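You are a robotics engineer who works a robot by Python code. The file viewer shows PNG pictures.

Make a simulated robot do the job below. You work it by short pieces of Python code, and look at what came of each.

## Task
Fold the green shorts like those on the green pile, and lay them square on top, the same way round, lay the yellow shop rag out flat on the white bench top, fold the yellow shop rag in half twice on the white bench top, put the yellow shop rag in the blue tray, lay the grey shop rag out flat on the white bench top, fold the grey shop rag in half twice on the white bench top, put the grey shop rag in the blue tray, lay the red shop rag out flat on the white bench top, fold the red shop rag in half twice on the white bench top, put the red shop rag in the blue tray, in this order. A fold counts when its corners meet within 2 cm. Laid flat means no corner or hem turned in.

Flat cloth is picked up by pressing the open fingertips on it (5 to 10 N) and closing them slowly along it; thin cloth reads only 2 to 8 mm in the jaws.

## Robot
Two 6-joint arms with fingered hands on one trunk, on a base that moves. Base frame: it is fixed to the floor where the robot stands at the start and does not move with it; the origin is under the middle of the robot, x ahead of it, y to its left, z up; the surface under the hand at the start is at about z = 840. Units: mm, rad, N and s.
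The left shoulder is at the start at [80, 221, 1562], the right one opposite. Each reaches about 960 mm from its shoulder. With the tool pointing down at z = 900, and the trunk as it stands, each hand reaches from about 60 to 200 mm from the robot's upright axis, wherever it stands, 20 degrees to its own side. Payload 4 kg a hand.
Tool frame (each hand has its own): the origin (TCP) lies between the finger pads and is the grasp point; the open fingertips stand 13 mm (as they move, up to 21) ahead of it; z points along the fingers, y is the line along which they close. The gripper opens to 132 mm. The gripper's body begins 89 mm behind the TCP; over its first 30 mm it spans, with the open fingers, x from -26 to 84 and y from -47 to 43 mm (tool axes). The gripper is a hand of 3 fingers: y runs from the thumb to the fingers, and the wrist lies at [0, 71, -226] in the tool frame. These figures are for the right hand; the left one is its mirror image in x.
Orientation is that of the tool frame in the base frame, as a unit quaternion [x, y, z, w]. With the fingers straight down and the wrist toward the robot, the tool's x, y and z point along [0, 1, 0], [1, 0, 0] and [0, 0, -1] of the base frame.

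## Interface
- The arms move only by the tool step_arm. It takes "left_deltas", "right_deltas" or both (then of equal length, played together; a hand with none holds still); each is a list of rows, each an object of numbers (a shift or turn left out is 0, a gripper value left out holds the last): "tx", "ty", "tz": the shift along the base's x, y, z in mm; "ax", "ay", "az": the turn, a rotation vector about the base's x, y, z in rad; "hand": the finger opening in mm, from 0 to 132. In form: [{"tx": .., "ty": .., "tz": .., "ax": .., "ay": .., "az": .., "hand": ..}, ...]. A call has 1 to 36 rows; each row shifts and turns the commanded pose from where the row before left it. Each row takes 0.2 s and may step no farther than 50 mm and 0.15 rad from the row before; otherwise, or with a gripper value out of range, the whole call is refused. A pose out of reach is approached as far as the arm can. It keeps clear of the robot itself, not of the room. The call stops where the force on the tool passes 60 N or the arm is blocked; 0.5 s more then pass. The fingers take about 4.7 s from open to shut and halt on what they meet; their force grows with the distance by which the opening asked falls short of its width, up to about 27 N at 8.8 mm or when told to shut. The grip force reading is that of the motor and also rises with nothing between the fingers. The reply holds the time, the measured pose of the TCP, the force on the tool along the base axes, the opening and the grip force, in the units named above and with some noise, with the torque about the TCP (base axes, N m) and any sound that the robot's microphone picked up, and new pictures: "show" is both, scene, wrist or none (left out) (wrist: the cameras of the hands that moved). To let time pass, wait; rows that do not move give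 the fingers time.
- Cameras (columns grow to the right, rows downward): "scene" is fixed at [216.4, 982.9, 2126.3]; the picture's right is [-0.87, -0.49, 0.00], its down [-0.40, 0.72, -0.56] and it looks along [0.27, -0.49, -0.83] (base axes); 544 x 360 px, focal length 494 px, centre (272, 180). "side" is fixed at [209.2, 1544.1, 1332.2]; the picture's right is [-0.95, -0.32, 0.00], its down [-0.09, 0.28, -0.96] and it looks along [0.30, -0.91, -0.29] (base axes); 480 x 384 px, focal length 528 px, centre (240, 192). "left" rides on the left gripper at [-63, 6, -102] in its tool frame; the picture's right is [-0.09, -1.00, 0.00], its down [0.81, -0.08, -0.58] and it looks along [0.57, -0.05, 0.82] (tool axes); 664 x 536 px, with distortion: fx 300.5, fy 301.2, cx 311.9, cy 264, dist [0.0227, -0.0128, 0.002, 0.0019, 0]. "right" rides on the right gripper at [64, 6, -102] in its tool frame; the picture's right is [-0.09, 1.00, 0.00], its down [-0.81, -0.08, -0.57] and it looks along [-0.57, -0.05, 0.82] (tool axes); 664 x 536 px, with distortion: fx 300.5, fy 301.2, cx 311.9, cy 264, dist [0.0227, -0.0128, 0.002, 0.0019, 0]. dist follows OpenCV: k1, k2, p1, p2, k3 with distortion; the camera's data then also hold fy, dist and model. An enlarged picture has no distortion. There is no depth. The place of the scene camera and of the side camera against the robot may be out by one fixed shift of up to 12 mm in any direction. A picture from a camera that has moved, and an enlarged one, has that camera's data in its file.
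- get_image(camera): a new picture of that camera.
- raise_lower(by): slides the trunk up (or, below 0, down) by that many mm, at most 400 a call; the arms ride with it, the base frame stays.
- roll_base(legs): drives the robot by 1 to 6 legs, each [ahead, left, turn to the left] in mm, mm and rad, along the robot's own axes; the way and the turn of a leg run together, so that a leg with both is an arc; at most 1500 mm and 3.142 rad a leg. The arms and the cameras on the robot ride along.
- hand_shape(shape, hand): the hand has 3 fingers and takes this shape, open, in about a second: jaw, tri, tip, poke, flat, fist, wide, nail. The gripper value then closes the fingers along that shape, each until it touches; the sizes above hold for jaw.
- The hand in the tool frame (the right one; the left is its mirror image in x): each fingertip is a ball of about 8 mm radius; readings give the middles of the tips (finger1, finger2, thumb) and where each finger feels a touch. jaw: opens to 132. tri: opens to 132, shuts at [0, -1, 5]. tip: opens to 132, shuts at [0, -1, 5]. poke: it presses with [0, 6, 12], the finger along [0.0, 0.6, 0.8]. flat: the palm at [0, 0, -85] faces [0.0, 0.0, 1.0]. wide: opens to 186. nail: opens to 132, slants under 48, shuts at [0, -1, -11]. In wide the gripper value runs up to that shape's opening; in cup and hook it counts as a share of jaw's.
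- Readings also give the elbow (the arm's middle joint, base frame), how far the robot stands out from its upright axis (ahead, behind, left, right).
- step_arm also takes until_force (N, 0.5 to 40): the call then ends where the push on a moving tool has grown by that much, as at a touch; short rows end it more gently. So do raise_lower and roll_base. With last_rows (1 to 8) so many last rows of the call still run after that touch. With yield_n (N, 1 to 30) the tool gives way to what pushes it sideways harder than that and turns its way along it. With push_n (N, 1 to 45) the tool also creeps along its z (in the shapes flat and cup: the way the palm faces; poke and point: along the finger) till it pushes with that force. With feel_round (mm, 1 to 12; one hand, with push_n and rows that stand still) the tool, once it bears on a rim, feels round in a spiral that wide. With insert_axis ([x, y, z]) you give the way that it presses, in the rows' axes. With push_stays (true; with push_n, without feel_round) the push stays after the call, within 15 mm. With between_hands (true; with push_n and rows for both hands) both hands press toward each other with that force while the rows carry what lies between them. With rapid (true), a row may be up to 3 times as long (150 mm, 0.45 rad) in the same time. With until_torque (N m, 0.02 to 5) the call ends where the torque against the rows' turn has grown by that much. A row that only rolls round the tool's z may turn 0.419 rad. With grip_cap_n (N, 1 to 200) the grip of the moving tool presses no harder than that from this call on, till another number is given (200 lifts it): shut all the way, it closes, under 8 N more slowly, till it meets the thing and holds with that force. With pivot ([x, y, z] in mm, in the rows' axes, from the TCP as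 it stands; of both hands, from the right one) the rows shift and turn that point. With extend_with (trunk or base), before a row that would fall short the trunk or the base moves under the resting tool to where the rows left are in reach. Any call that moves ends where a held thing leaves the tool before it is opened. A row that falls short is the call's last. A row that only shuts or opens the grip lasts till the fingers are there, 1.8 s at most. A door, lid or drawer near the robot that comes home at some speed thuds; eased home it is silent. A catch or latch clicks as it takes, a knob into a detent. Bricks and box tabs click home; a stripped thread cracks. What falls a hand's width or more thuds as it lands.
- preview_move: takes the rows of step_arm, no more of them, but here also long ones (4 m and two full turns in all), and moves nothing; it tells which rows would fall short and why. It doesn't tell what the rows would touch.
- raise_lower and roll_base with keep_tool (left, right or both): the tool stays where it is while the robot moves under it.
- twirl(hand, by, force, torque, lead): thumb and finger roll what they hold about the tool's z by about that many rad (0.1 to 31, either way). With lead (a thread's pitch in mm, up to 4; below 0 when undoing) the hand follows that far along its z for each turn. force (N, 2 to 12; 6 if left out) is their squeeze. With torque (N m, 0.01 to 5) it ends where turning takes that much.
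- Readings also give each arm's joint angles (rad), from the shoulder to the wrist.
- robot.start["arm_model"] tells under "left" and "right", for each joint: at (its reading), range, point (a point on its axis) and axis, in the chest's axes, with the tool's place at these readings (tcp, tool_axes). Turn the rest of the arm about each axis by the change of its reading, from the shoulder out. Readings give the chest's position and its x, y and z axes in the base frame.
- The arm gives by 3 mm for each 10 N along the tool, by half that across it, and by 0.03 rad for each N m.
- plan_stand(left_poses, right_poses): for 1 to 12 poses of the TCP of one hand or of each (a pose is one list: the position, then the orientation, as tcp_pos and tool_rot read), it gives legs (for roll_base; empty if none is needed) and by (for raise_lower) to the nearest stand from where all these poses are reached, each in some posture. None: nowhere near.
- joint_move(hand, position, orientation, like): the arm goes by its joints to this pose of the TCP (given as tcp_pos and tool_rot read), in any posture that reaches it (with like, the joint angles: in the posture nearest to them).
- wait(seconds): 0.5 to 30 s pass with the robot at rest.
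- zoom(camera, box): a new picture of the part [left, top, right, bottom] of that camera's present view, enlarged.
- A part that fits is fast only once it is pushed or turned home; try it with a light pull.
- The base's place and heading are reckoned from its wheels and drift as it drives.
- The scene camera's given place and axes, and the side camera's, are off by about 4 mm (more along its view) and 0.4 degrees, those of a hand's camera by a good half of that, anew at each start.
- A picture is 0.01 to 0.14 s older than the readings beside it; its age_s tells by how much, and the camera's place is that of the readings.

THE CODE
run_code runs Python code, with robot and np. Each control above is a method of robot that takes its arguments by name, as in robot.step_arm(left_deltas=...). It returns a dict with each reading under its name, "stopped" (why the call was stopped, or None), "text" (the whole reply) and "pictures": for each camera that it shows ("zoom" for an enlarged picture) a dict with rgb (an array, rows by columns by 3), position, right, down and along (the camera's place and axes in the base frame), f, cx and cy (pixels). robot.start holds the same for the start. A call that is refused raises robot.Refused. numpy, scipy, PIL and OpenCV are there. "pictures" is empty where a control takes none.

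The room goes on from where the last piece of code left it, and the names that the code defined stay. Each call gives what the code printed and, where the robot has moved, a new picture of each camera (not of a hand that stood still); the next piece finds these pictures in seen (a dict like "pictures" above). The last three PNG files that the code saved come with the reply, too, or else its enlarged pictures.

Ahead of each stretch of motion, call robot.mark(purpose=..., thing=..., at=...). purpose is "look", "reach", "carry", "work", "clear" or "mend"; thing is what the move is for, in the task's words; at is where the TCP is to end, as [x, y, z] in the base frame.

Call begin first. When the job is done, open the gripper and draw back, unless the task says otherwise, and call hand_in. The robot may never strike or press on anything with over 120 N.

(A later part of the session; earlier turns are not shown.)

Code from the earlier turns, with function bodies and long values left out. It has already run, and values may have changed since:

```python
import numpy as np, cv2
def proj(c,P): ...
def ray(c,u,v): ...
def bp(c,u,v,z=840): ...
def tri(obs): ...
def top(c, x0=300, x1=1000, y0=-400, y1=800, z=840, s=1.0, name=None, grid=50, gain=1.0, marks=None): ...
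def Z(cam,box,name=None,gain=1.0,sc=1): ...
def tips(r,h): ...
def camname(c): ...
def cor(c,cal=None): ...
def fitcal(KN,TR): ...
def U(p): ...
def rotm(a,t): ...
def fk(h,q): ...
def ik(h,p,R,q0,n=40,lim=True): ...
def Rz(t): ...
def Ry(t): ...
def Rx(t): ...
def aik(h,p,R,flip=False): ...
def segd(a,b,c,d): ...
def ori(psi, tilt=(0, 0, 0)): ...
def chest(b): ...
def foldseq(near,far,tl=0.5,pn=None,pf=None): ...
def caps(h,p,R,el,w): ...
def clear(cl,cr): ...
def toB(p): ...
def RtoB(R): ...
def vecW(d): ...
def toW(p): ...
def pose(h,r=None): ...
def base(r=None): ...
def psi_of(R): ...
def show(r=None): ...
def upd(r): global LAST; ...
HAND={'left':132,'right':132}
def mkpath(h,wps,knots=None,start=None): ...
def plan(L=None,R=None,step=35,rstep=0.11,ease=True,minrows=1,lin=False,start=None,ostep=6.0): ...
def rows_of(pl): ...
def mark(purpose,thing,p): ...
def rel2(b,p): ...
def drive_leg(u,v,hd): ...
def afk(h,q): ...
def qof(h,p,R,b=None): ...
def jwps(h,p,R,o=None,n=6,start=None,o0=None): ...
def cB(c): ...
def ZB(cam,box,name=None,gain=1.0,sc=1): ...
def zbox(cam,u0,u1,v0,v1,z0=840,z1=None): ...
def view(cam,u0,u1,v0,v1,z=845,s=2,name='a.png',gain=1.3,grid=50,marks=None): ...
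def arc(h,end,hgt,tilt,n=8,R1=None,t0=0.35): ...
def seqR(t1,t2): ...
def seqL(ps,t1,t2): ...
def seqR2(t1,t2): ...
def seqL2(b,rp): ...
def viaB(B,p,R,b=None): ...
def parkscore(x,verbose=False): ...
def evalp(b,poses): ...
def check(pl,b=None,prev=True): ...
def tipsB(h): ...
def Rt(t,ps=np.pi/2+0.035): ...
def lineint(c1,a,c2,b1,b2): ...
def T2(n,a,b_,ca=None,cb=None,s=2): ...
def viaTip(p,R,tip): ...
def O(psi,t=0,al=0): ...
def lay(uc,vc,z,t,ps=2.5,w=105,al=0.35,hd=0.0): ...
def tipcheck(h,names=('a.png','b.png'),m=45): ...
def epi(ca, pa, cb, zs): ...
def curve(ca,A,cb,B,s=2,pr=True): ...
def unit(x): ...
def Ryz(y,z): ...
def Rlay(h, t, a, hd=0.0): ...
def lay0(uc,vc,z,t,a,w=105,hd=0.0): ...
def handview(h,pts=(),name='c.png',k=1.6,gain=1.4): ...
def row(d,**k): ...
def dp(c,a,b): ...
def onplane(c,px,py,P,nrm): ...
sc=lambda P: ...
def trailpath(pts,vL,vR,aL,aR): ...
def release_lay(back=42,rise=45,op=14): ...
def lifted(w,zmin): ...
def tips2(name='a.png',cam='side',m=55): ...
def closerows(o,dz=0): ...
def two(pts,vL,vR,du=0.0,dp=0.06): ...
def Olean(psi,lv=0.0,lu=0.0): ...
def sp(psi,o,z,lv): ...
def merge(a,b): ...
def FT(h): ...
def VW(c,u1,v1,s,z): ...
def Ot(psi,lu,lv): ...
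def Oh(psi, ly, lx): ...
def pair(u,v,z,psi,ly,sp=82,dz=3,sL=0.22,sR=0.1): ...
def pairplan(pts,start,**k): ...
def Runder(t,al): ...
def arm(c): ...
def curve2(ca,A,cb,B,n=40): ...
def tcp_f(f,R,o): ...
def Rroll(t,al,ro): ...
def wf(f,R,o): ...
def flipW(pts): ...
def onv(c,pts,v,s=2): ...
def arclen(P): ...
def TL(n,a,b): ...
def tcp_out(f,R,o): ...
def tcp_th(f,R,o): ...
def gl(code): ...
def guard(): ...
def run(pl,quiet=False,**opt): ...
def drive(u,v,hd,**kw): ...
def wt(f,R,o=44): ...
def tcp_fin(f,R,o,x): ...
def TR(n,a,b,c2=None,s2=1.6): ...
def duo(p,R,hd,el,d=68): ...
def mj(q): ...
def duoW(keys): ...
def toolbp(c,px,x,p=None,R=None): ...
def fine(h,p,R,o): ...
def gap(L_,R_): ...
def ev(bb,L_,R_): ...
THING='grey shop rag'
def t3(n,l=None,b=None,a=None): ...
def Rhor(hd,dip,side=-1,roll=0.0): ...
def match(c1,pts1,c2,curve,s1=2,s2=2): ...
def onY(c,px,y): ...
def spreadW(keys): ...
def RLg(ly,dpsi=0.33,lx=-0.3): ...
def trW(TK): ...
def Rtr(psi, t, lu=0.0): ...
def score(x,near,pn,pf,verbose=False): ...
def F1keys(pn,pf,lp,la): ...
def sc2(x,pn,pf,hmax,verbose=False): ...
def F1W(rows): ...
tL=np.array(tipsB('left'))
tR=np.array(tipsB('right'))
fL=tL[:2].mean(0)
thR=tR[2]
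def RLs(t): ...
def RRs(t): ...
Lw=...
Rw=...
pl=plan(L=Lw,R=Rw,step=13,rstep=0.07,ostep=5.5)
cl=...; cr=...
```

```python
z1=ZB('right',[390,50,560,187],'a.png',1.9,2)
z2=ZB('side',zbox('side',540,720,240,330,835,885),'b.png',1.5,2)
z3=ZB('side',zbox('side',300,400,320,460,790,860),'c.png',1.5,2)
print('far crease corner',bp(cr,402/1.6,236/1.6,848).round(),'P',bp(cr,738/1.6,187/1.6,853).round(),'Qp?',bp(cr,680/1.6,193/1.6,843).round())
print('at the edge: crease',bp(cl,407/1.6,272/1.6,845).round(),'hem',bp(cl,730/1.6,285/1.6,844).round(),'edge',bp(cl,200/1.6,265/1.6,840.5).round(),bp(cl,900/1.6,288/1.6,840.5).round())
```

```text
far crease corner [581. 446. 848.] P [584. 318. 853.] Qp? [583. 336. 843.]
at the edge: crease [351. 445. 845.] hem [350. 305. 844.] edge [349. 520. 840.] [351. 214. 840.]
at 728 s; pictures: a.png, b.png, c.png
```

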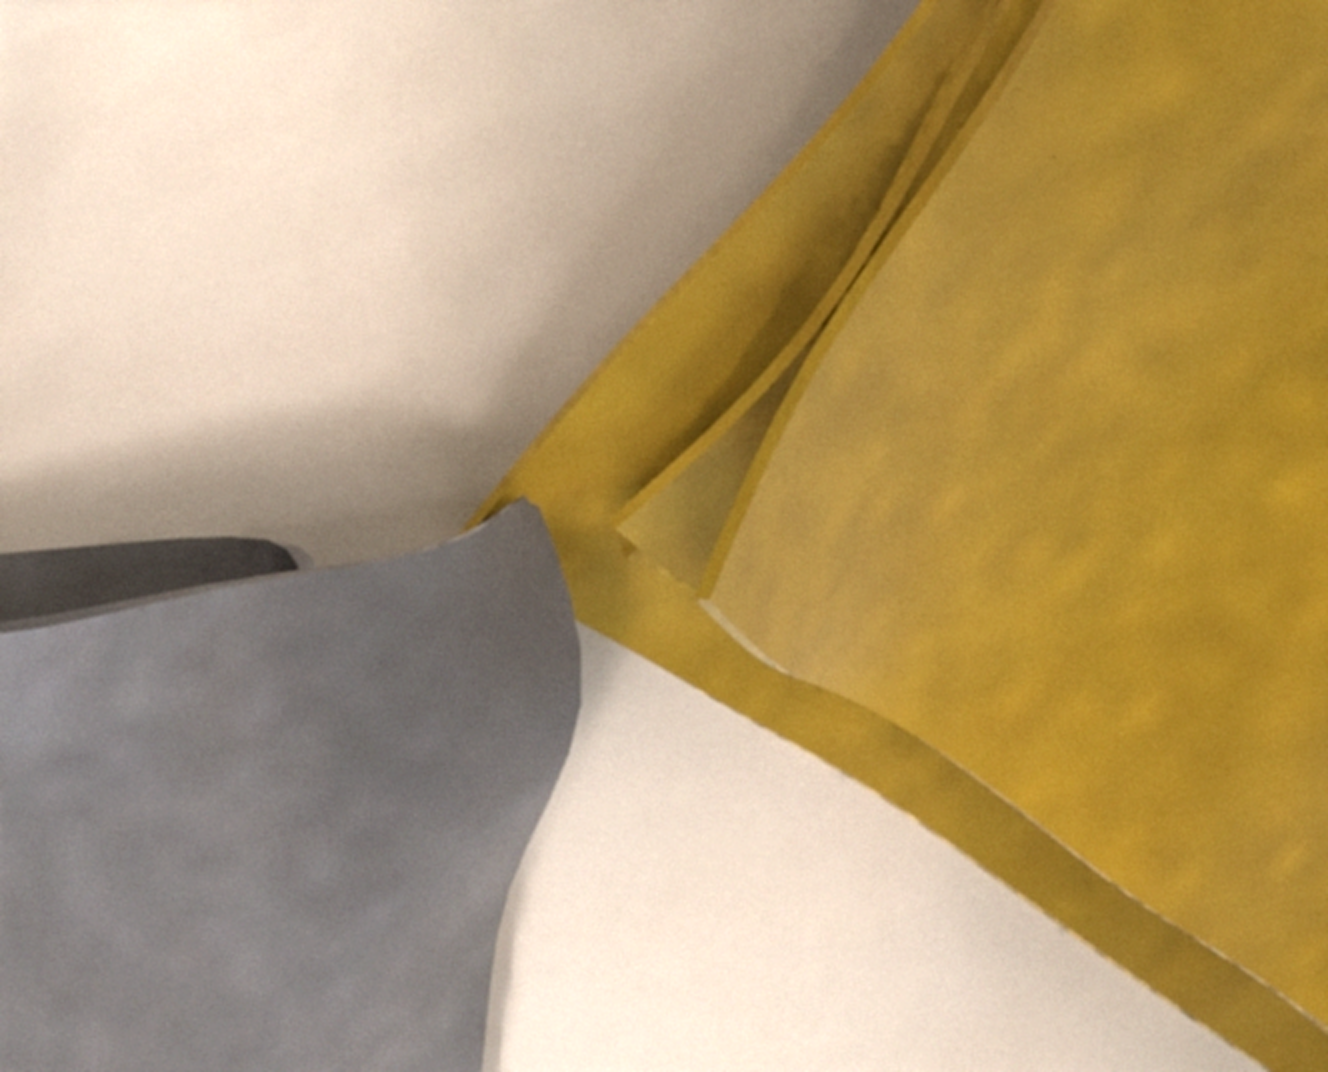

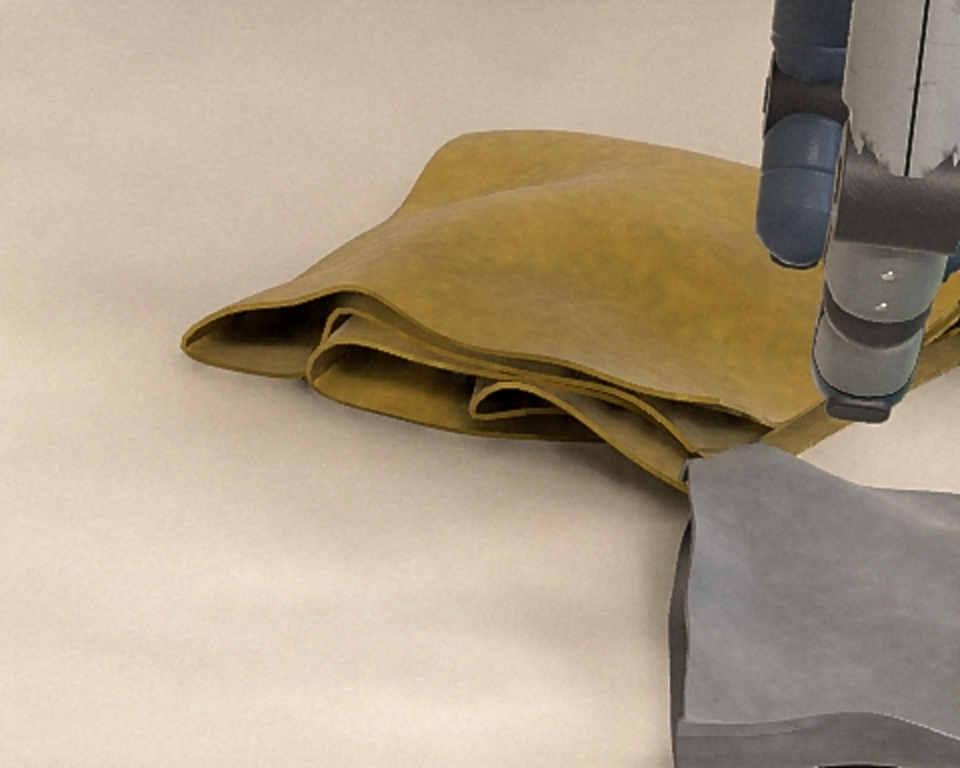

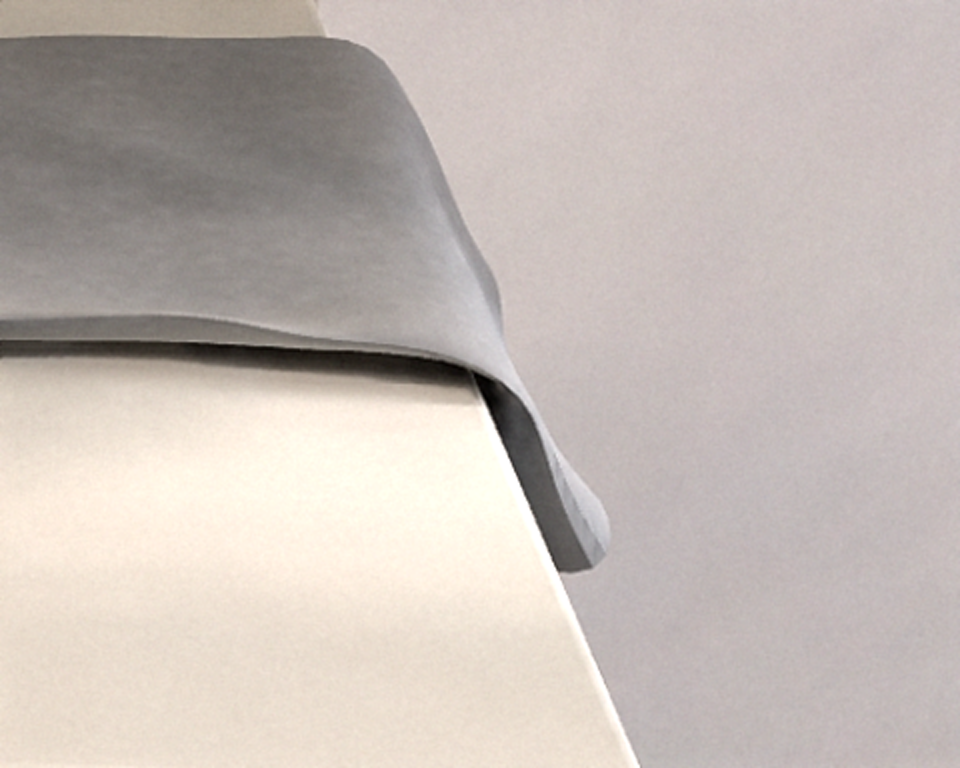

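```python
show()
c=ZB('scene',zbox('scene',300,760,130,480,810,900),'a.png')
c2=ZB('side',zbox('side',300,760,130,480,800,900),'b.png')
```

```text
t 727.8 stopped None base [  31.37  329.4     0.   1475.5 ]
left [349.6 421.5 935.2] psi 1.57 z [ 0.01 -0.15 -0.99] F [ -2.    5.4 -11.8] open 29.2 grip 0.1 q [-0.11 -0.38  2.16  0.84 -1.62  1.79]
right [551.6 424.4 934.2] psi -1.58 z [ 0.1  -0.15 -0.98] F [-6.4 -0.5  2.3] open 30.4 grip 0.0 q [-0.59  0.34  1.44  0.4  -1.4   2.13]
  | left joints allow a turn about the tool's z of: [0.524, -1.047]
  | right joints allow a turn about the tool's z of: [0.698, -1.222]
  | stops so far: 2, the hardest at 65 N
at 728 s; pictures: a.png, b.png
```

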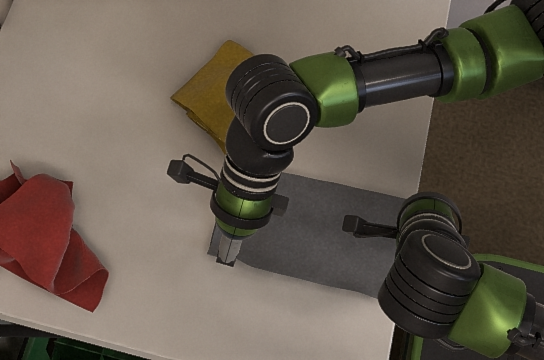

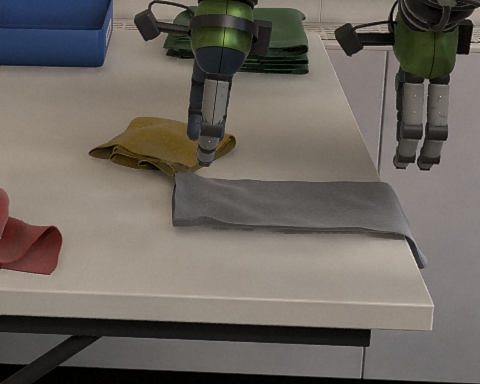

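```python
cl=handview('left',name='a.png'); cr=handview('right',name='b.png')
c=ZB('side',zbox('side',310,420,290,460,795,860),'c.png',gain=1.5)
```

```text
at 728 s; pictures: a.png, b.png, c.png
```

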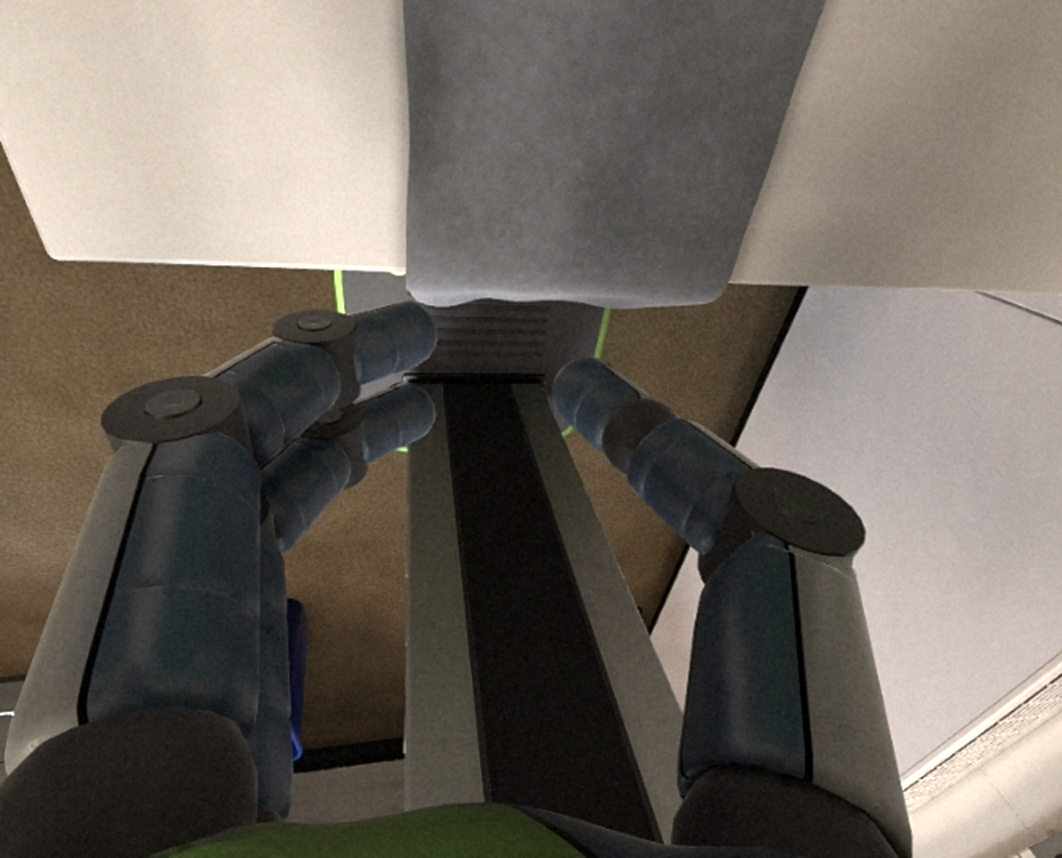

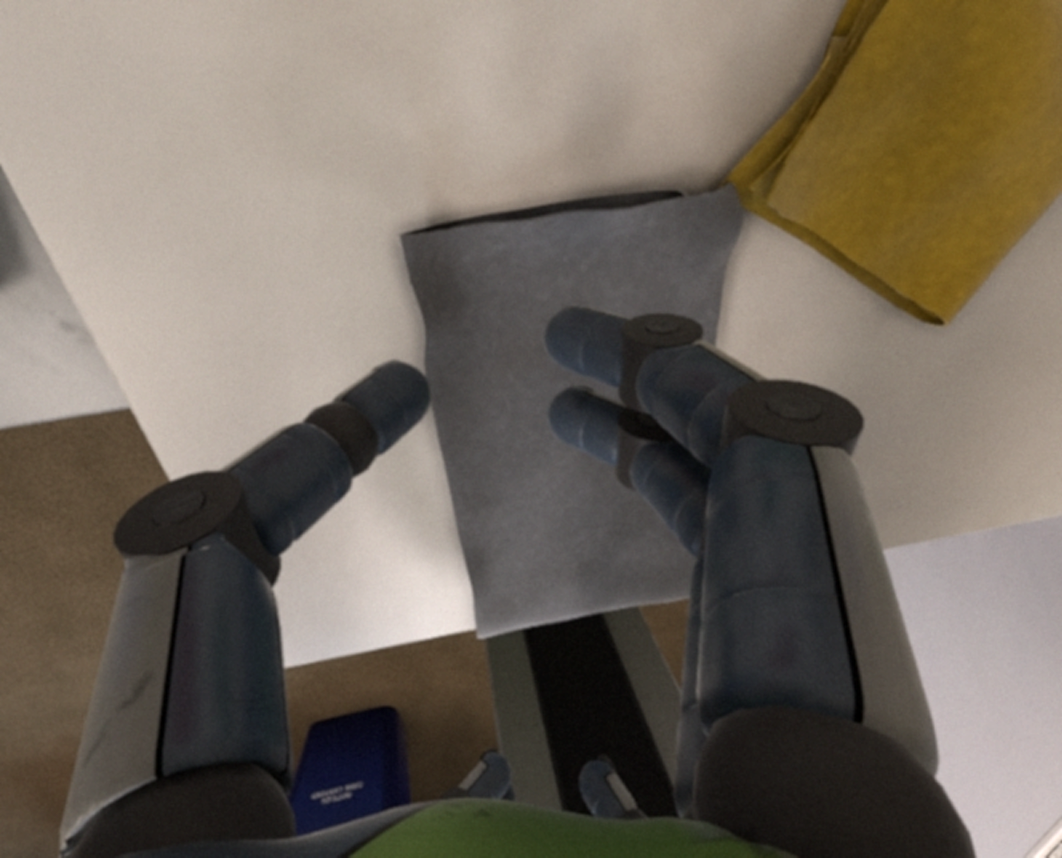

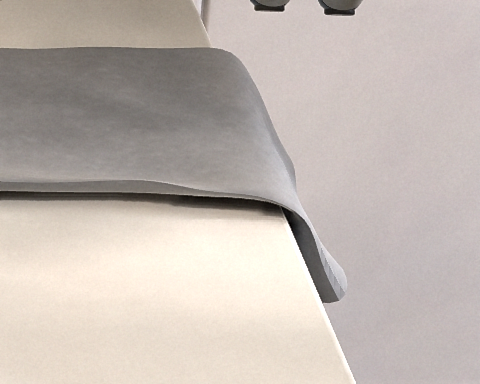

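```python
for bb in [(-44,380,0,1535),(-44,380,0,1475),(-20,380,0,1475),(-70,380,0,1475),(-44,340,0,1475),(-44,380,0,1420)]:
    print(bb)
    print('  low ',ev(bb,((325,420,812),Runder(1.25,-0.22)),((325,335,812),Runder(1.25,0.12))),' | ',ev(bb,((325,420,812),Runder(1.0,-0.22)),((325,335,812),Runder(1.0,0.12))))
    print('  pre ',ev(bb,((280,440,830),Runder(1.2,-0.22)),((280,320,830),Runder(1.2,0.12))))
    print('  grip',ev(bb,((322,420,845),Runder(1.1,-0.22)),((322,335,845),Runder(1.1,0.12))))
    for (u,z,ly) in [(345,894,-0.8),(440,943,-0.12),(550,875,0.12),(600,875,0.12)]:
        a,b_=pair(u,378,z,np.pi,ly,85);print('  flip',u,ev(bb,a,b_),gap(a,b_),end=';')
    print()
```

```text
(-44, 380, 0, 1535)
  low  L-0.13/2 R-0.16/2  |  L0.43/3 R0.40/4
  pre  L0.23/4 R0.19/4
  grip L0.54/3 R0.51/4
  flip 345 L0.73/1 R0.77/1 (np.float64(30.7), 54, 54);  flip 440 L0.40/5 R0.46/5 (np.float64(34.7), 54, 54);  flip 550 L0.19/5 R0.27/5 (np.float64(34.7), 54, 54);  flip 600 L0.14/5 R0.23/5 (np.float64(34.7), 54, 54);
(-44, 380, 0, 1475)
  low  L0.46/4 R0.43/4  |  L0.70/3 R0.73/0
  pre  L0.47/4 R0.37/4
  grip L0.67/3 R0.68/0
  flip 345 L0.66/1 R0.69/1 (np.float64(30.7), 54, 54);  flip 440 L0.36/5 R0.40/5 (np.float64(34.7), 54, 54);  flip 550 L0.20/5 R0.24/5 (np.float64(34.7), 54, 54);  flip 600 L0.16/5 R0.22/5 (np.float64(34.7), 54, 54);
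(-20, 380, 0, 1475)
  low  L0.45/4 R0.37/4  |  L0.65/0 R0.58/0
  pre  L0.25/0 R0.23/0
  grip L0.60/0 R0.54/0
  flip 345 L0.62/1 R0.67/1 (np.float64(30.7), 54, 54);  flip 440 L0.40/5 R0.43/5 (np.float64(34.7), 54, 54);  flip 550 L0.21/5 R0.25/5 (np.float64(34.7), 54, 54);  flip 600 L0.18/5 R0.23/5 (np.float64(34.7), 54, 54);
(-70, 380, 0, 1475)
  low  L0.41/3 R0.40/4  |  L0.58/3 R0.74/3
  pre  L0.60/4 R0.50/4
  grip L0.55/3 R0.70/3
  flip 345 L0.70/1 R0.73/1 (np.float64(30.7), 54, 54);  flip 440 L0.33/5 R0.36/5 (np.float64(34.7), 54, 54);  flip 550 L0.18/5 R0.23/5 (np.float64(34.7), 54, 54);  flip 600 L0.14/5 R0.21/5 (np.float64(34.7), 54, 54);
(-44, 340, 0, 1475)
  low  L0.39/3 R0.33/4  |  L0.53/3 R0.64/0
  pre  L0.50/4 R0.37/4
  grip L0.52/3 R0.61/0
  flip 345 L0.58/1 R0.78/0 (np.float64(30.7), 54, 54);  flip 440 L0.24/5 R0.50/5 (np.float64(34.7), 54, 54);  flip 550 L0.10/5 R0.33/5 (np.float64(34.7), 54, 54);  flip 600 L0.07/5 R0.31/5 (np.float64(34.7), 54, 54);
(-44, 380, 0, 1420)
  low  L0.56/3 R0.57/4  |  L0.68/1 R0.72/1
  pre  L0.47/0 R0.41/0
  grip L0.66/1 R0.68/0
  flip 345 L0.58/2 R0.61/2 (np.float64(30.7), 54, 54);  flip 440 L0.34/5 R0.34/5 (np.float64(34.7), 54, 54);  flip 550 L0.20/5 R0.22/5 (np.float64(34.7), 54, 54);  flip 600 L0.17/5 R0.20/5 (np.float64(34.7), 54, 54);
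at 728 s; pictures: none, as the robot has not moved
```

```python
bb=np.array([-44,380,0,1475.5]);d_=bb[:2]-base()[:2]
st={h:(pose(h)[0]+[d_[0],d_[1],0],pose(h)[1]) for h in('left','right')}
WL=[((330,500,945),Olean(0.85,-0.1,0.45),32),((360,520,950),Olean(0.1,-0.1,0.72),34),((360,520,945),Olean(-0.7,-0.1,0.72),36),((340,510,930),Olean(-1.5,-0.15,0.7),38),((310,480,900),Olean(-2.3,-0.2,0.85),42),((290,440,850),Olean(-3.0,-0.22,1.0),46),((288,425,820),Runder(1.15,-0.2),50)]
WR=[((500,370,945),Olean(-0.85,0.05,0.45),32),((470,290,950),Olean(-0.1,0.1,0.72),34),((420,250,945),Olean(0.7,0.1,0.72),36),((370,240,930),Olean(1.5,0.12,0.7),38),((320,265,900),Olean(2.3,0.12,0.85),42),((290,305,850),Olean(3.0,0.12,1.0),46),((288,325,820),Runder(1.15,0.12),50)]
pl=plan(L=WL,R=WR,start=st,rstep=0.145,ease=False,step=40)
check(pl,bb,prev=False)
for i in range(0,len(pl['left'][0]),3):
    a=(pl['left'][0][i],pl['left'][1][i].as_matrix(),pl['left'][2][i]);b_=(pl['right'][0][i],pl['right'][1][i].as_matrix(),pl['right'][2][i])
    fa,ra=fine('left',*a);fb,rb=fine('right',*b_)
    def low(f,r):
        m=f[:,0]+r>345
        return round((f[m,2]-r[m]).min()) if m.any() else None
    print(i,ev(bb,a,b_),gap(a,b_)[0],low(fa,ra),low(fb,rb))
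```

```text
rows 36 margin(row,joint) {'left': (0.18, 9, 4), 'right': (0.16, 14, 4)} clear (43, 36)
0 L0.38/4 R0.62/4 59.1 1022 918
3 L0.27/4 R0.48/4 58.3 1042 923
6 L0.22/4 R0.34/4 91.8 932 926
9 L0.18/4 R0.21/4 112.3 943 924
12 L0.23/4 R0.19/4 120.5 921 921
15 L0.20/4 R0.16/4 128.2 919 919
18 L0.25/4 R0.24/4 132.7 918 918
21 L0.37/4 R0.38/4 107.1 915 915
24 L0.49/2 R0.52/2 87.4 911 905
27 L0.58/4 R0.60/4 74.4 None 906
30 L0.57/4 R0.56/4 71.4 None None
33 L0.54/0 R0.52/4 75.2 None None
36 L0.51/0 R0.45/4 46.3 None None
at 728 s; pictures: none, as the robot has not moved
```

```python
THING='grey shop rag'
mark('reach',THING,(288,425,820))
drive(-44,380,0)
pl=plan(L=WL,R=WR,rstep=0.145,ease=False,step=40)
if check(pl): run(pl)
show()
cl=handview('left',name='a.png'); cr=handview('right',name='b.png')
c=ZB('side',zbox('side',250,420,290,460,770,880),'c.png',gain=1.5)
```

```text
t 729.7 stopped None base [ -43.67  379.68    0.   1475.5 ]
left [274.6 471.6 934.6] psi 1.57 z [ 0.01 -0.15 -0.99] F [ -2.1   5.4 -10.9] open 29.2 grip 0.1 q [-0.11 -0.38  2.16  0.84 -1.63  1.79]
right [477.  473.8 933.6] psi -1.58 z [ 0.1  -0.15 -0.98] F [-6.6 -0.3  2.3] open 30.4 grip 0.0 q [-0.59  0.34  1.44  0.4  -1.4   2.13]
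  | stops so far: 2, the hardest at 65 N
rows 36 margin(row,joint) {'left': (0.18, 9, 4), 'right': (0.16, 14, 4)} clear (43, 36)
every row is in reach
t 737.4 stopped None base [ -46.6  379.5    0.  1475.5]
left [286.4 424.6 820.8] psi 2.93 z [ 0.89 -0.18 -0.41] F [-2.8 -0.3  2.2] open 48.1 grip 0.1 q [-1.4  -0.35  1.17 -2.03 -1.5  -0.76]
right [285.7 324.7 821.5] psi -3.02 z [ 0.91  0.1  -0.41] F [0.2 1.8 1.9] open 49.0 grip 0.0 q [-1.43 -0.33  1.16 -1.94 -1.58 -0.79]
  | left joints allow a turn about the tool's z of: [1.047, -4.014]
  | right joints allow a turn about the tool's z of: [4.189, -1.396]
  | stops so far: 2, the hardest at 65 N
t 737.4 stopped None base [ -46.6  379.5    0.  1475.5]
left [286.4 424.6 820.8] psi 2.93 z [ 0.89 -0.18 -0.41] F [-2.8 -0.3  2.2] open 48.1 grip 0.1 q [-1.4  -0.35  1.17 -2.03 -1.5  -0.76]
right [285.7 324.7 821.5] psi -3.02 z [ 0.91  0.1  -0.41] F [0.2 1.8 1.9] open 49.0 grip 0.0 q [-1.43 -0.33  1.16 -1.94 -1.58 -0.79]
  | left joints allow a turn about the tool's z of: [1.047, -4.014]
  | right joints allow a turn about the tool's z of: [4.189, -1.396]
  | stops so far: 2, the hardest at 65 N
at 737 s; pictures: scene, right, left, side, a.png, b.png, c.png
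```

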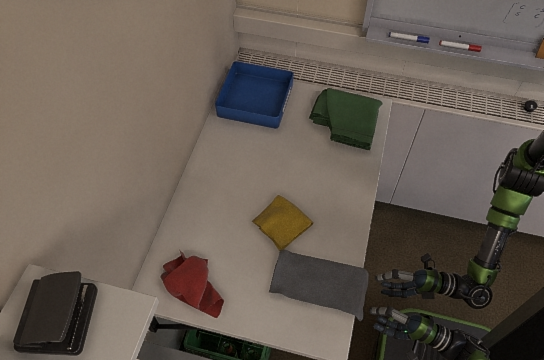

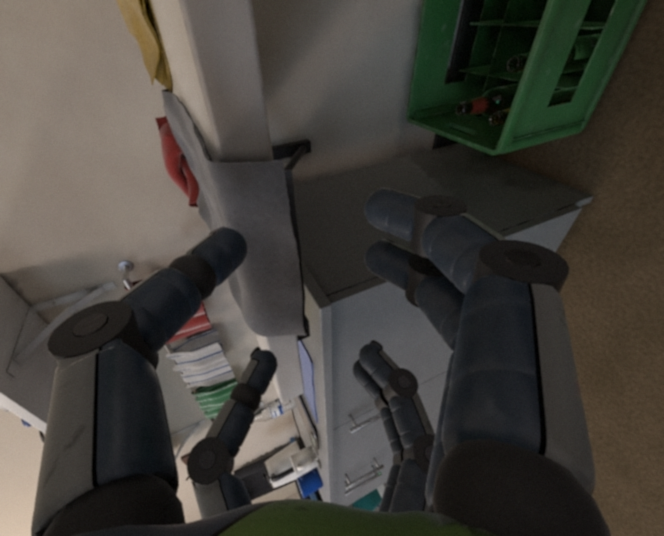

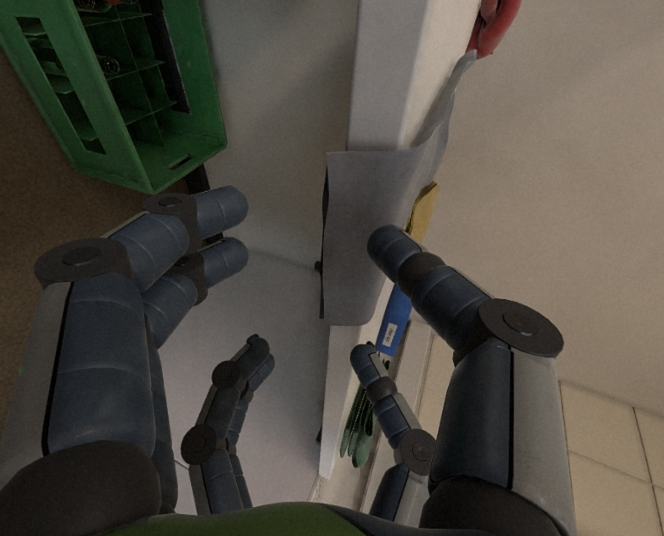

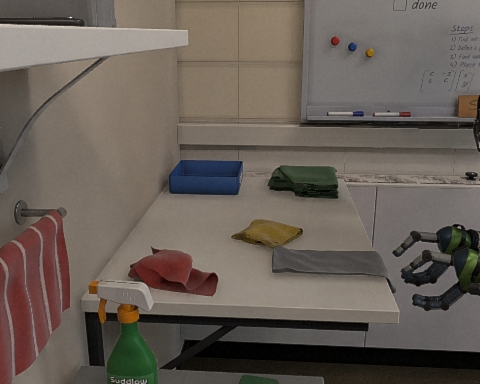

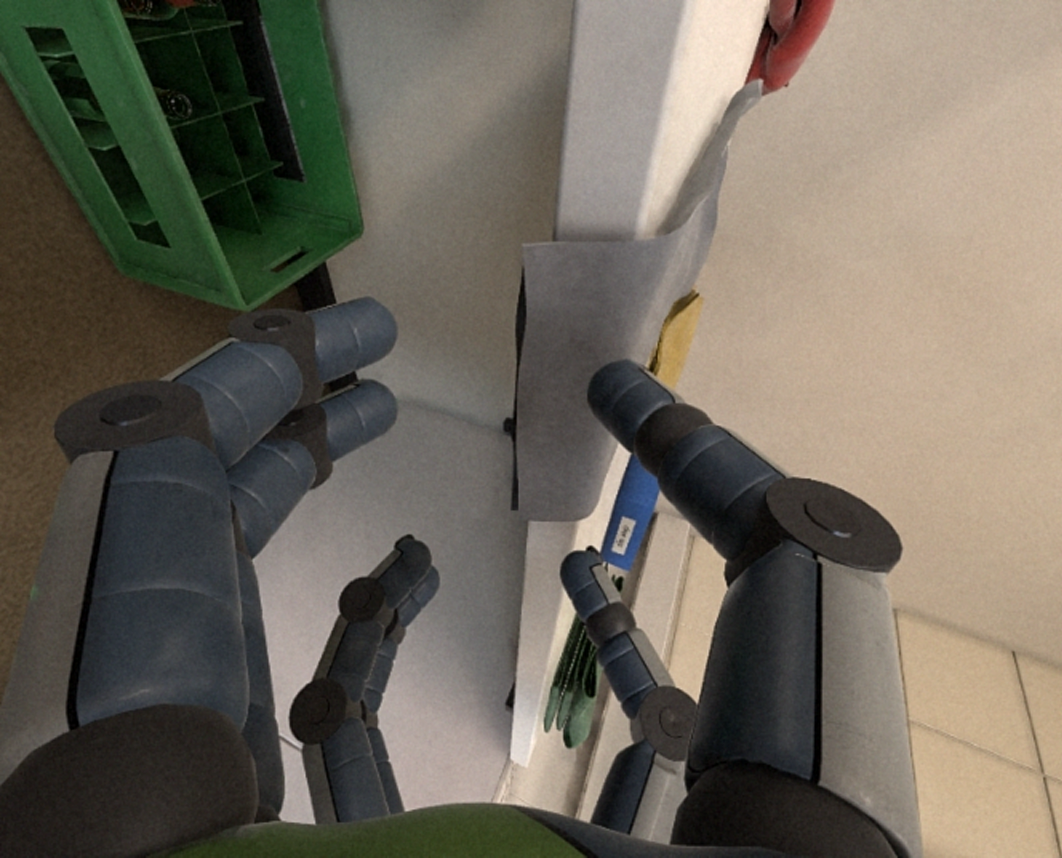

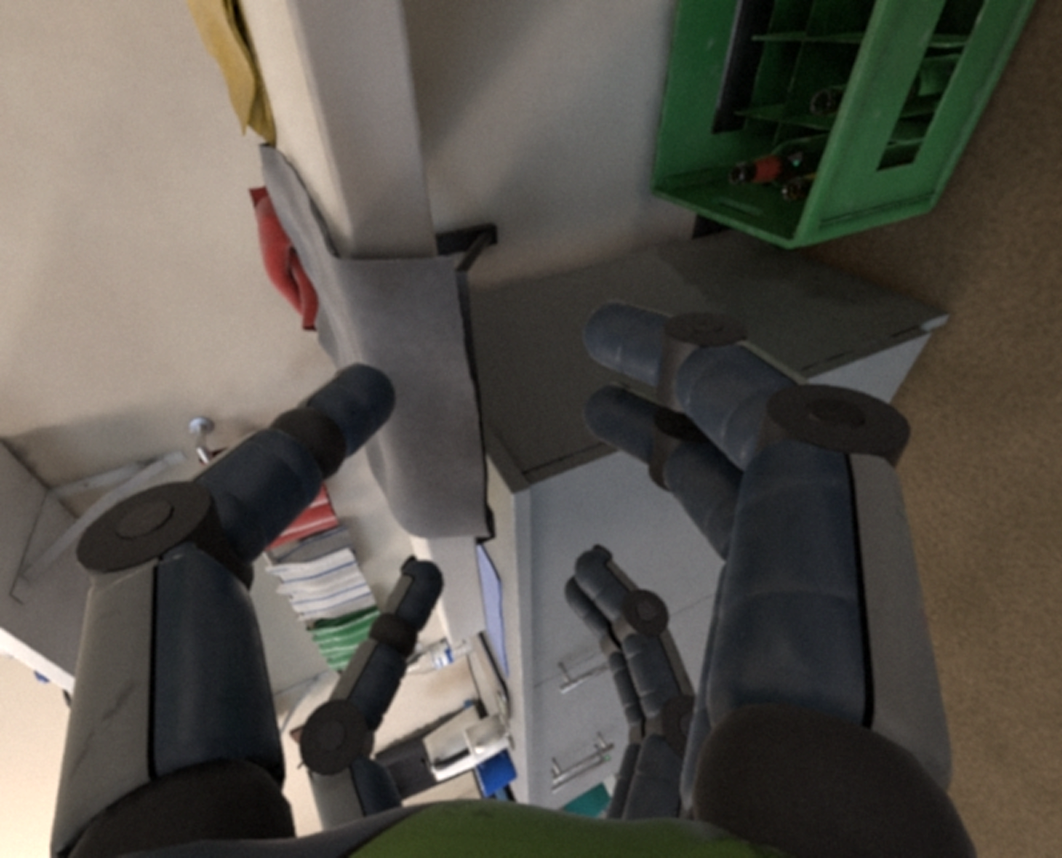

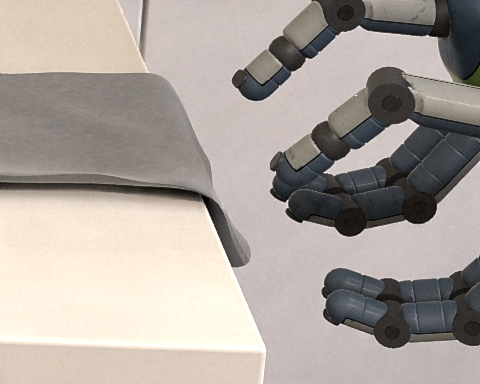

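```python
k=1.6
def T2(a,b): return tri([(cl,a[0]/k,a[1]/k),(cr,b[0]/k,b[1]/k)])
print('crease end',T2((523,244),(489,536)))
print('Q',T2((519,509),(453,258)))
print('D',T2((511,509),(466,270)))
print('hem at edge',T2((580,519),(338,257)))
print('crease at edge',T2((645,238),(410,534)))
print('P',T2((697,293),(272,146)))
print('far crease',T2((760,82),(320,345)))
```

```text
crease end (array([329.8, 443.7, 810.5]), [2.6, 2.6])
Q (array([333.7, 307.9, 812.3]), [2.3, 2.3])
D (array([330.2, 310.9, 809.6]), [2.4, 2.4])
hem at edge (array([343. , 304.1, 842.5]), [3.8, 3.8])
crease at edge (array([348.2, 443.5, 842.9]), [4.1, 4.1])
P (array([569.7, 312.5, 853.5]), [4.4, 4.4])
far crease (array([558.8, 448. , 856.8]), [3.0, 3.0])
at 737 s; pictures: none, as the robot has not moved
```

```python
def onu(c,pts,u,s=1.6):
    return np.array([c['position']+ray(c,x/s,y/s)*(u-c['position'][0])/ray(c,x/s,y/s)[0] for x,y in pts]).round(1)
print('L top edge',[bp(cl,x/k,y/k,840.5) for x,y in[(635,238),(655,120),(676,5)]])
print('L bottom',onu(cl,[(556,238),(575,5),(527,525),(512,760)],350))
print('R top edge',[bp(cr,x/k,y/k,840.5) for x,y in[(350,255),(322,130),(293,5)]])
print('R bottom',onu(cr,[(437,250),(402,5)],350))
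print(onv(cr,[(453,258),(466,270),(338,257)],[305,308,304],1.6).round(1))
c=ZB('right',[200,120,340,240],'a.png',gain=2.2)
c=ZB('left',[280,130,440,340],'b.png',gain=2.0)
```

```text
L top edge [array([317. , 456.5, 840.5]), array([310.6, 481.6, 840.5]), array([307.8, 498. , 840.5])]
L bottom [[ 350.   437.4  811. ]
 [ 350.   493.9  810.3]
 [ 350.   269.3  809.3]
 [ 350.  -341.7  815. ]]
R top edge [array([365.5, 312.3, 840.5]), array([356.6, 274.7, 840.5]), array([353.1, 249.1, 840.5])]
R bottom [[350.  310.6 814.6]
 [350.  250.2 815.4]]
[[327.7 305.  816.6]
 [324.7 308.  814. ]
 [343.3 304.  846.3]]
at 737 s; pictures: a.png, b.png
```

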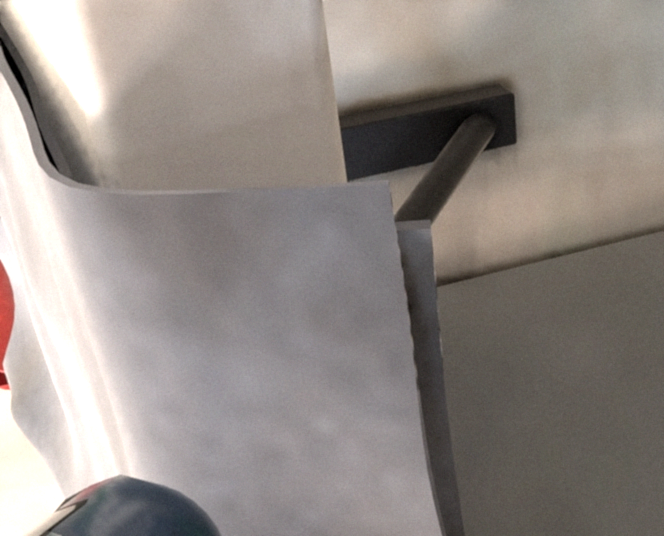

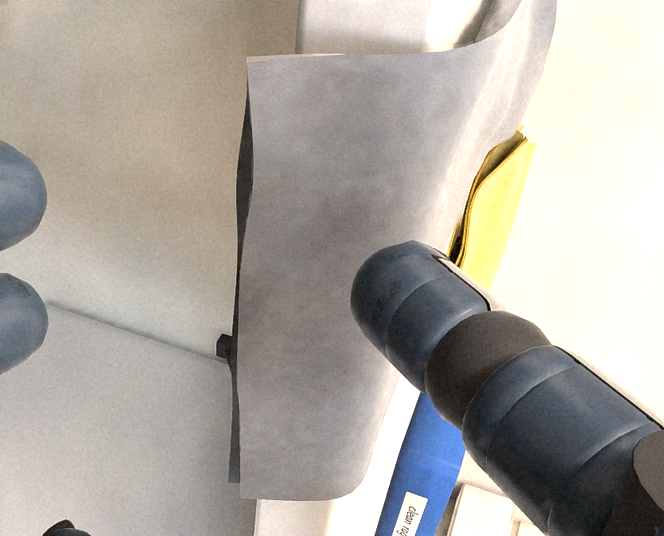

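```python
F_=[(318,789,1.22,54),(342,794,1.27,56),(340,801,1.27,54),(334,808,1.25,48),(330,816,1.2,42),(328,825,1.15,35),(328,835,1.1,28),(328,840,1.1,24)]
WL=[wf((u,421,z),Runder(t,-0.2),o) for u,z,t,o in F_]
WR=[wf((u,334,z-1),Runder(t,0.1),o) for u,z,t,o in F_]
print([gap(a,b_)[0] for a,b_ in zip(WL,WR)])
mark('reach',THING,WL[-1][0])
pl=plan(L=WL,R=WR,step=9,rstep=0.05,ostep=3.5)
if check(pl): run(pl)
print(tipsB('left'),tipsB('right'))
cl=handview('left',name='a.png',gain=1.7); cr=handview('right',name='b.png',gain=1.7)
c=ZB('side',zbox('side',270,420,290,460,790,890),'c.png',gain=1.5)
```

```text
[np.float64(29.8), np.float64(30.9), np.float64(30.9), np.float64(30.8), np.float64(30.0), np.float64(29.3), np.float64(28.6), np.float64(28.8)]
rows 19 margin(row,joint) {'left': (0.45, 8, 3), 'right': (0.45, 0, 4)} clear (25, 17)
every row is in reach
t 742.2 stopped None base [ -46.7   379.53    0.   1475.5 ]
left [332.1 420.4 860.5] psi 2.94 z [ 0.87 -0.17 -0.45] F [-2.3 -0.4  0.3] open 23.7 grip 0.0 q [-1.09 -0.41  1.41 -2.18 -1.17 -0.79]
right [333.1 334.2 859.1] psi -3.04 z [ 0.89  0.09 -0.45] F [0.2 2.1 1.3] open 24.4 grip 0.0 q [-1.15 -0.38  1.39 -2.06 -1.28 -0.87]
  | left joints allow a turn about the tool's z of: [0.698, -4.712]
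  | right joints allow a turn about the tool's z of: [4.363, -1.047]
  | stops so far: 2, the hardest at 65 N
[[330.69741049 433.07397737 842.29104915]
 [325.4427317  409.44575649 841.64643392]
 [343.38653516 418.89310309 875.94144171]] [[330.02272477 321.30401775 838.74494631]
 [327.92982066 345.81762969 839.22721383]
 [345.75995738 335.45375388 875.49919066]]
at 742 s; pictures: scene, right, left, side, a.png, b.png, c.png
```

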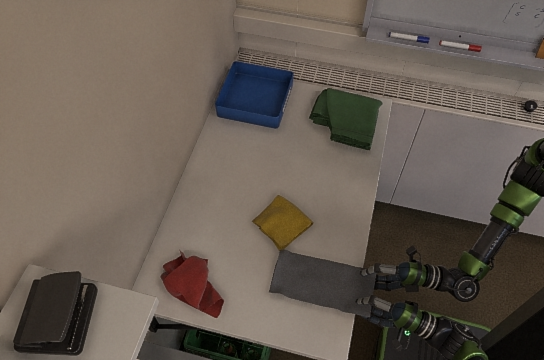

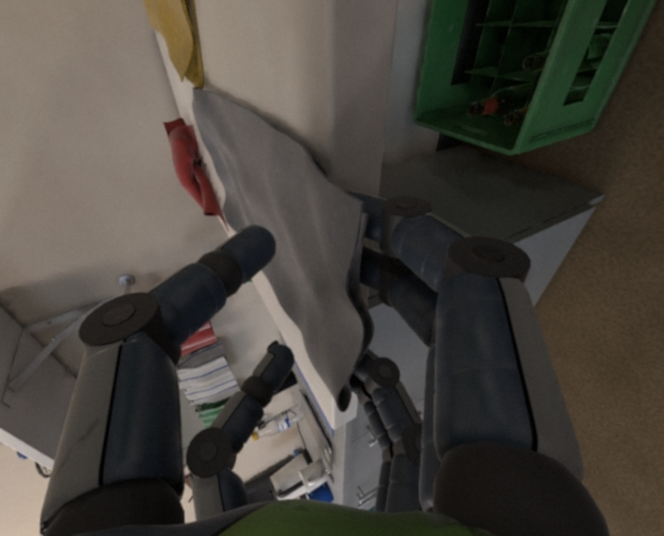

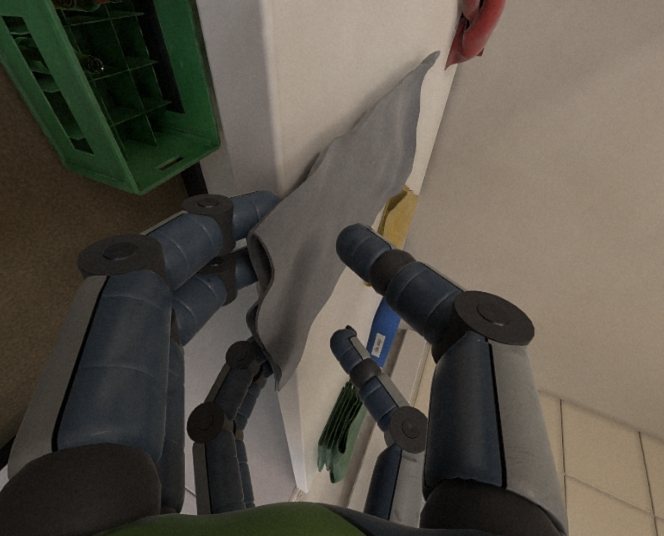

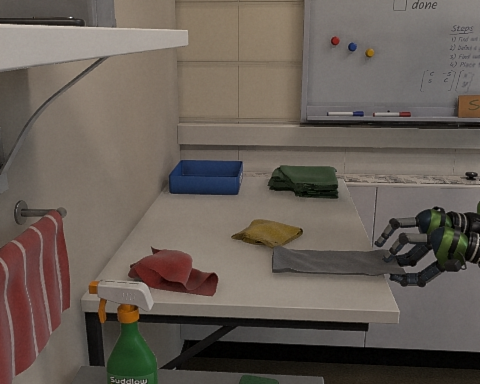

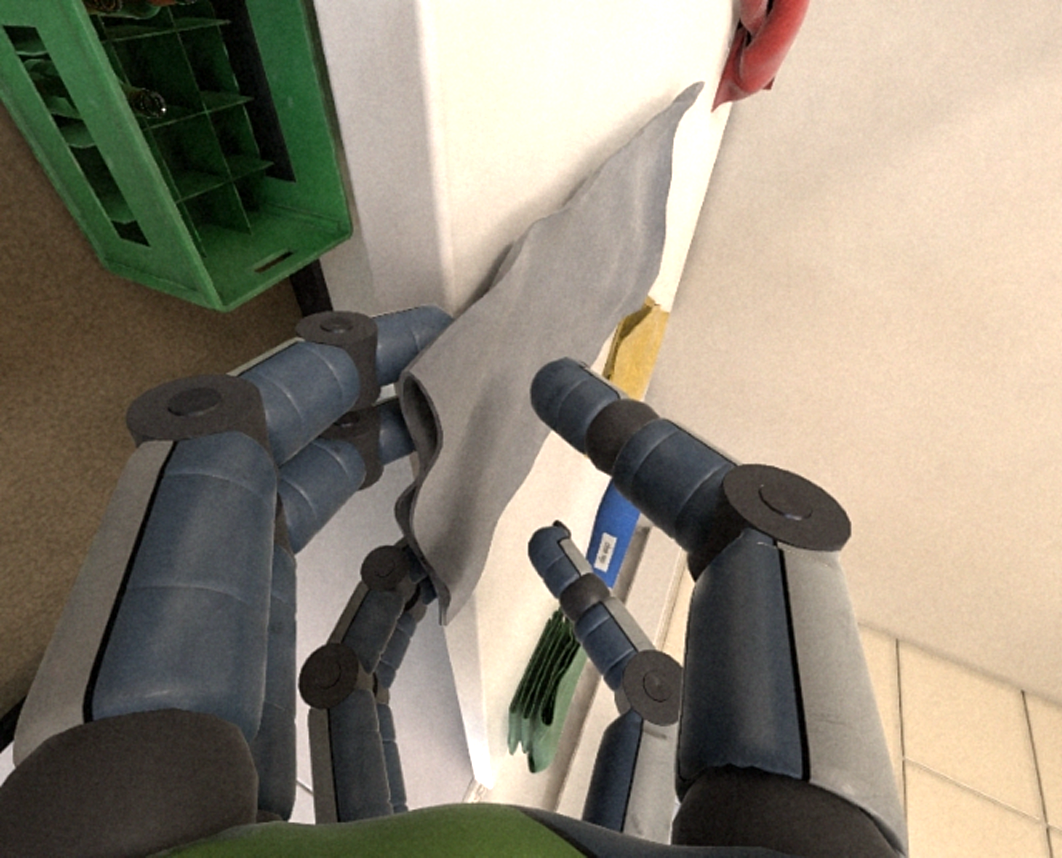

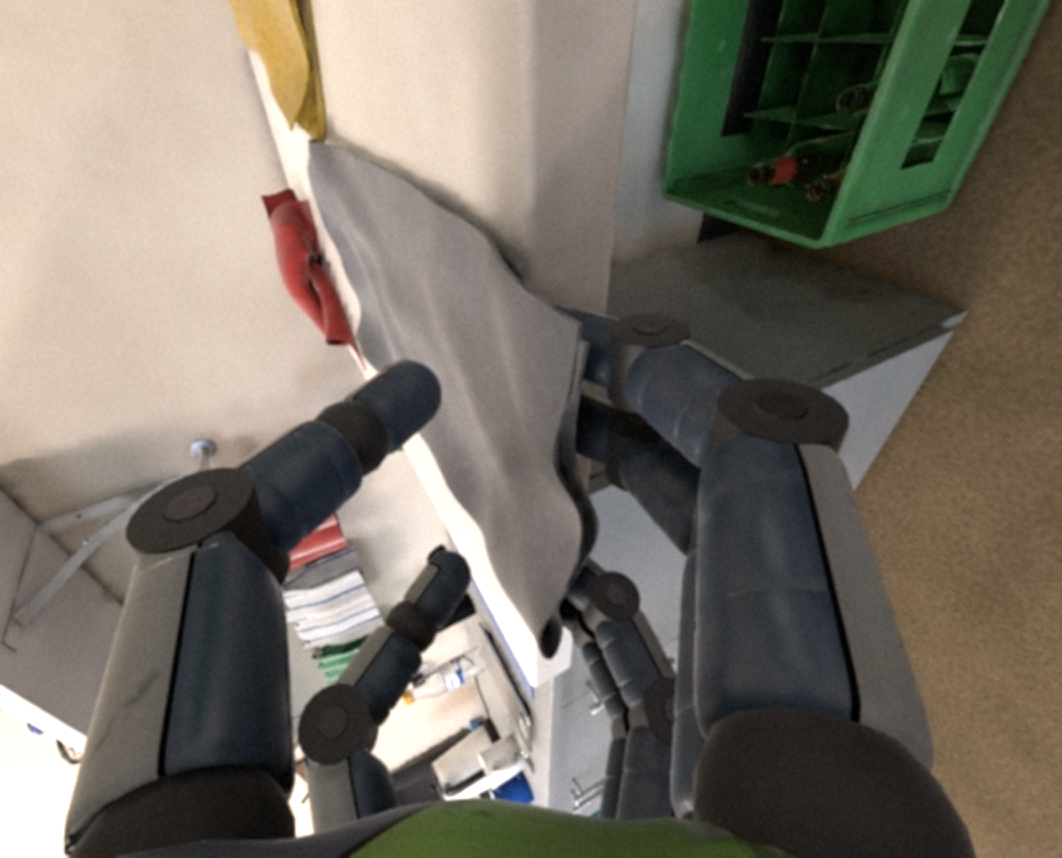

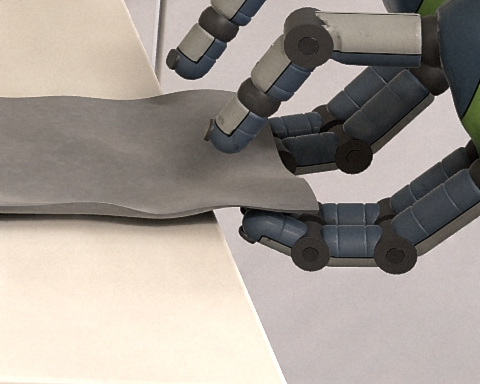

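```python
def clamp(hs,cap=9,end=4,extra=None):
    rows={}
    n=max(int(np.ceil((HAND[h]-end)/5)) for h in hs)
    for h in hs:
        p,R=pose(h);o=HAND[h];d=R[:,1]*(o-end)/2/n+(np.array((extra or {}).get(h,[0,0,0]),float)/n)
        rows[h+'_deltas']=[row(d,hand=float(max(0,o-(o-end)*(i+1)/n))) for i in range(n)]+[{'hand':0}]
    r=upd(robot.step_arm(grip_cap_n=cap,**rows))
    for h in hs: HAND[h]=0
    return r
mark('reach',THING,pose('left')[0]+[-4,0,-9])
r=clamp(['left','right'],9,3,{'left':[1,0,0],'right':[2,0,2]})
show()
cl=handview('left',name='a.png',gain=1.7); cr=handview('right',name='b.png',gain=1.7)
c=ZB('scene',zbox('scene',290,640,270,480,840,860),'c.png',gain=1.5)
```

```text
t 744.4 stopped None base [ -46.6  379.5    0.  1475.5]
left [328.1 421.7 850.5] psi 2.94 z [ 0.87 -0.17 -0.45] F [-2.5 -1.1  1.8] open 3.7 grip 9.1 q [-1.11 -0.4   1.37 -2.17 -1.2  -0.77]
right [330.5 334.5 851.5] psi -3.04 z [ 0.89  0.09 -0.45] F [0.4 2.3 1.6] open 4.8 grip 9.4 q [-1.16 -0.36  1.35 -2.06 -1.3  -0.86]
  | left joints allow a turn about the tool's z of: [0.698, -4.712]
  | right joints allow a turn about the tool's z of: [4.363, -1.047]
  | stops so far: 2, the hardest at 65 N
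at 746 s; pictures: scene, right, left, side, a.png, b.png, c.png
```

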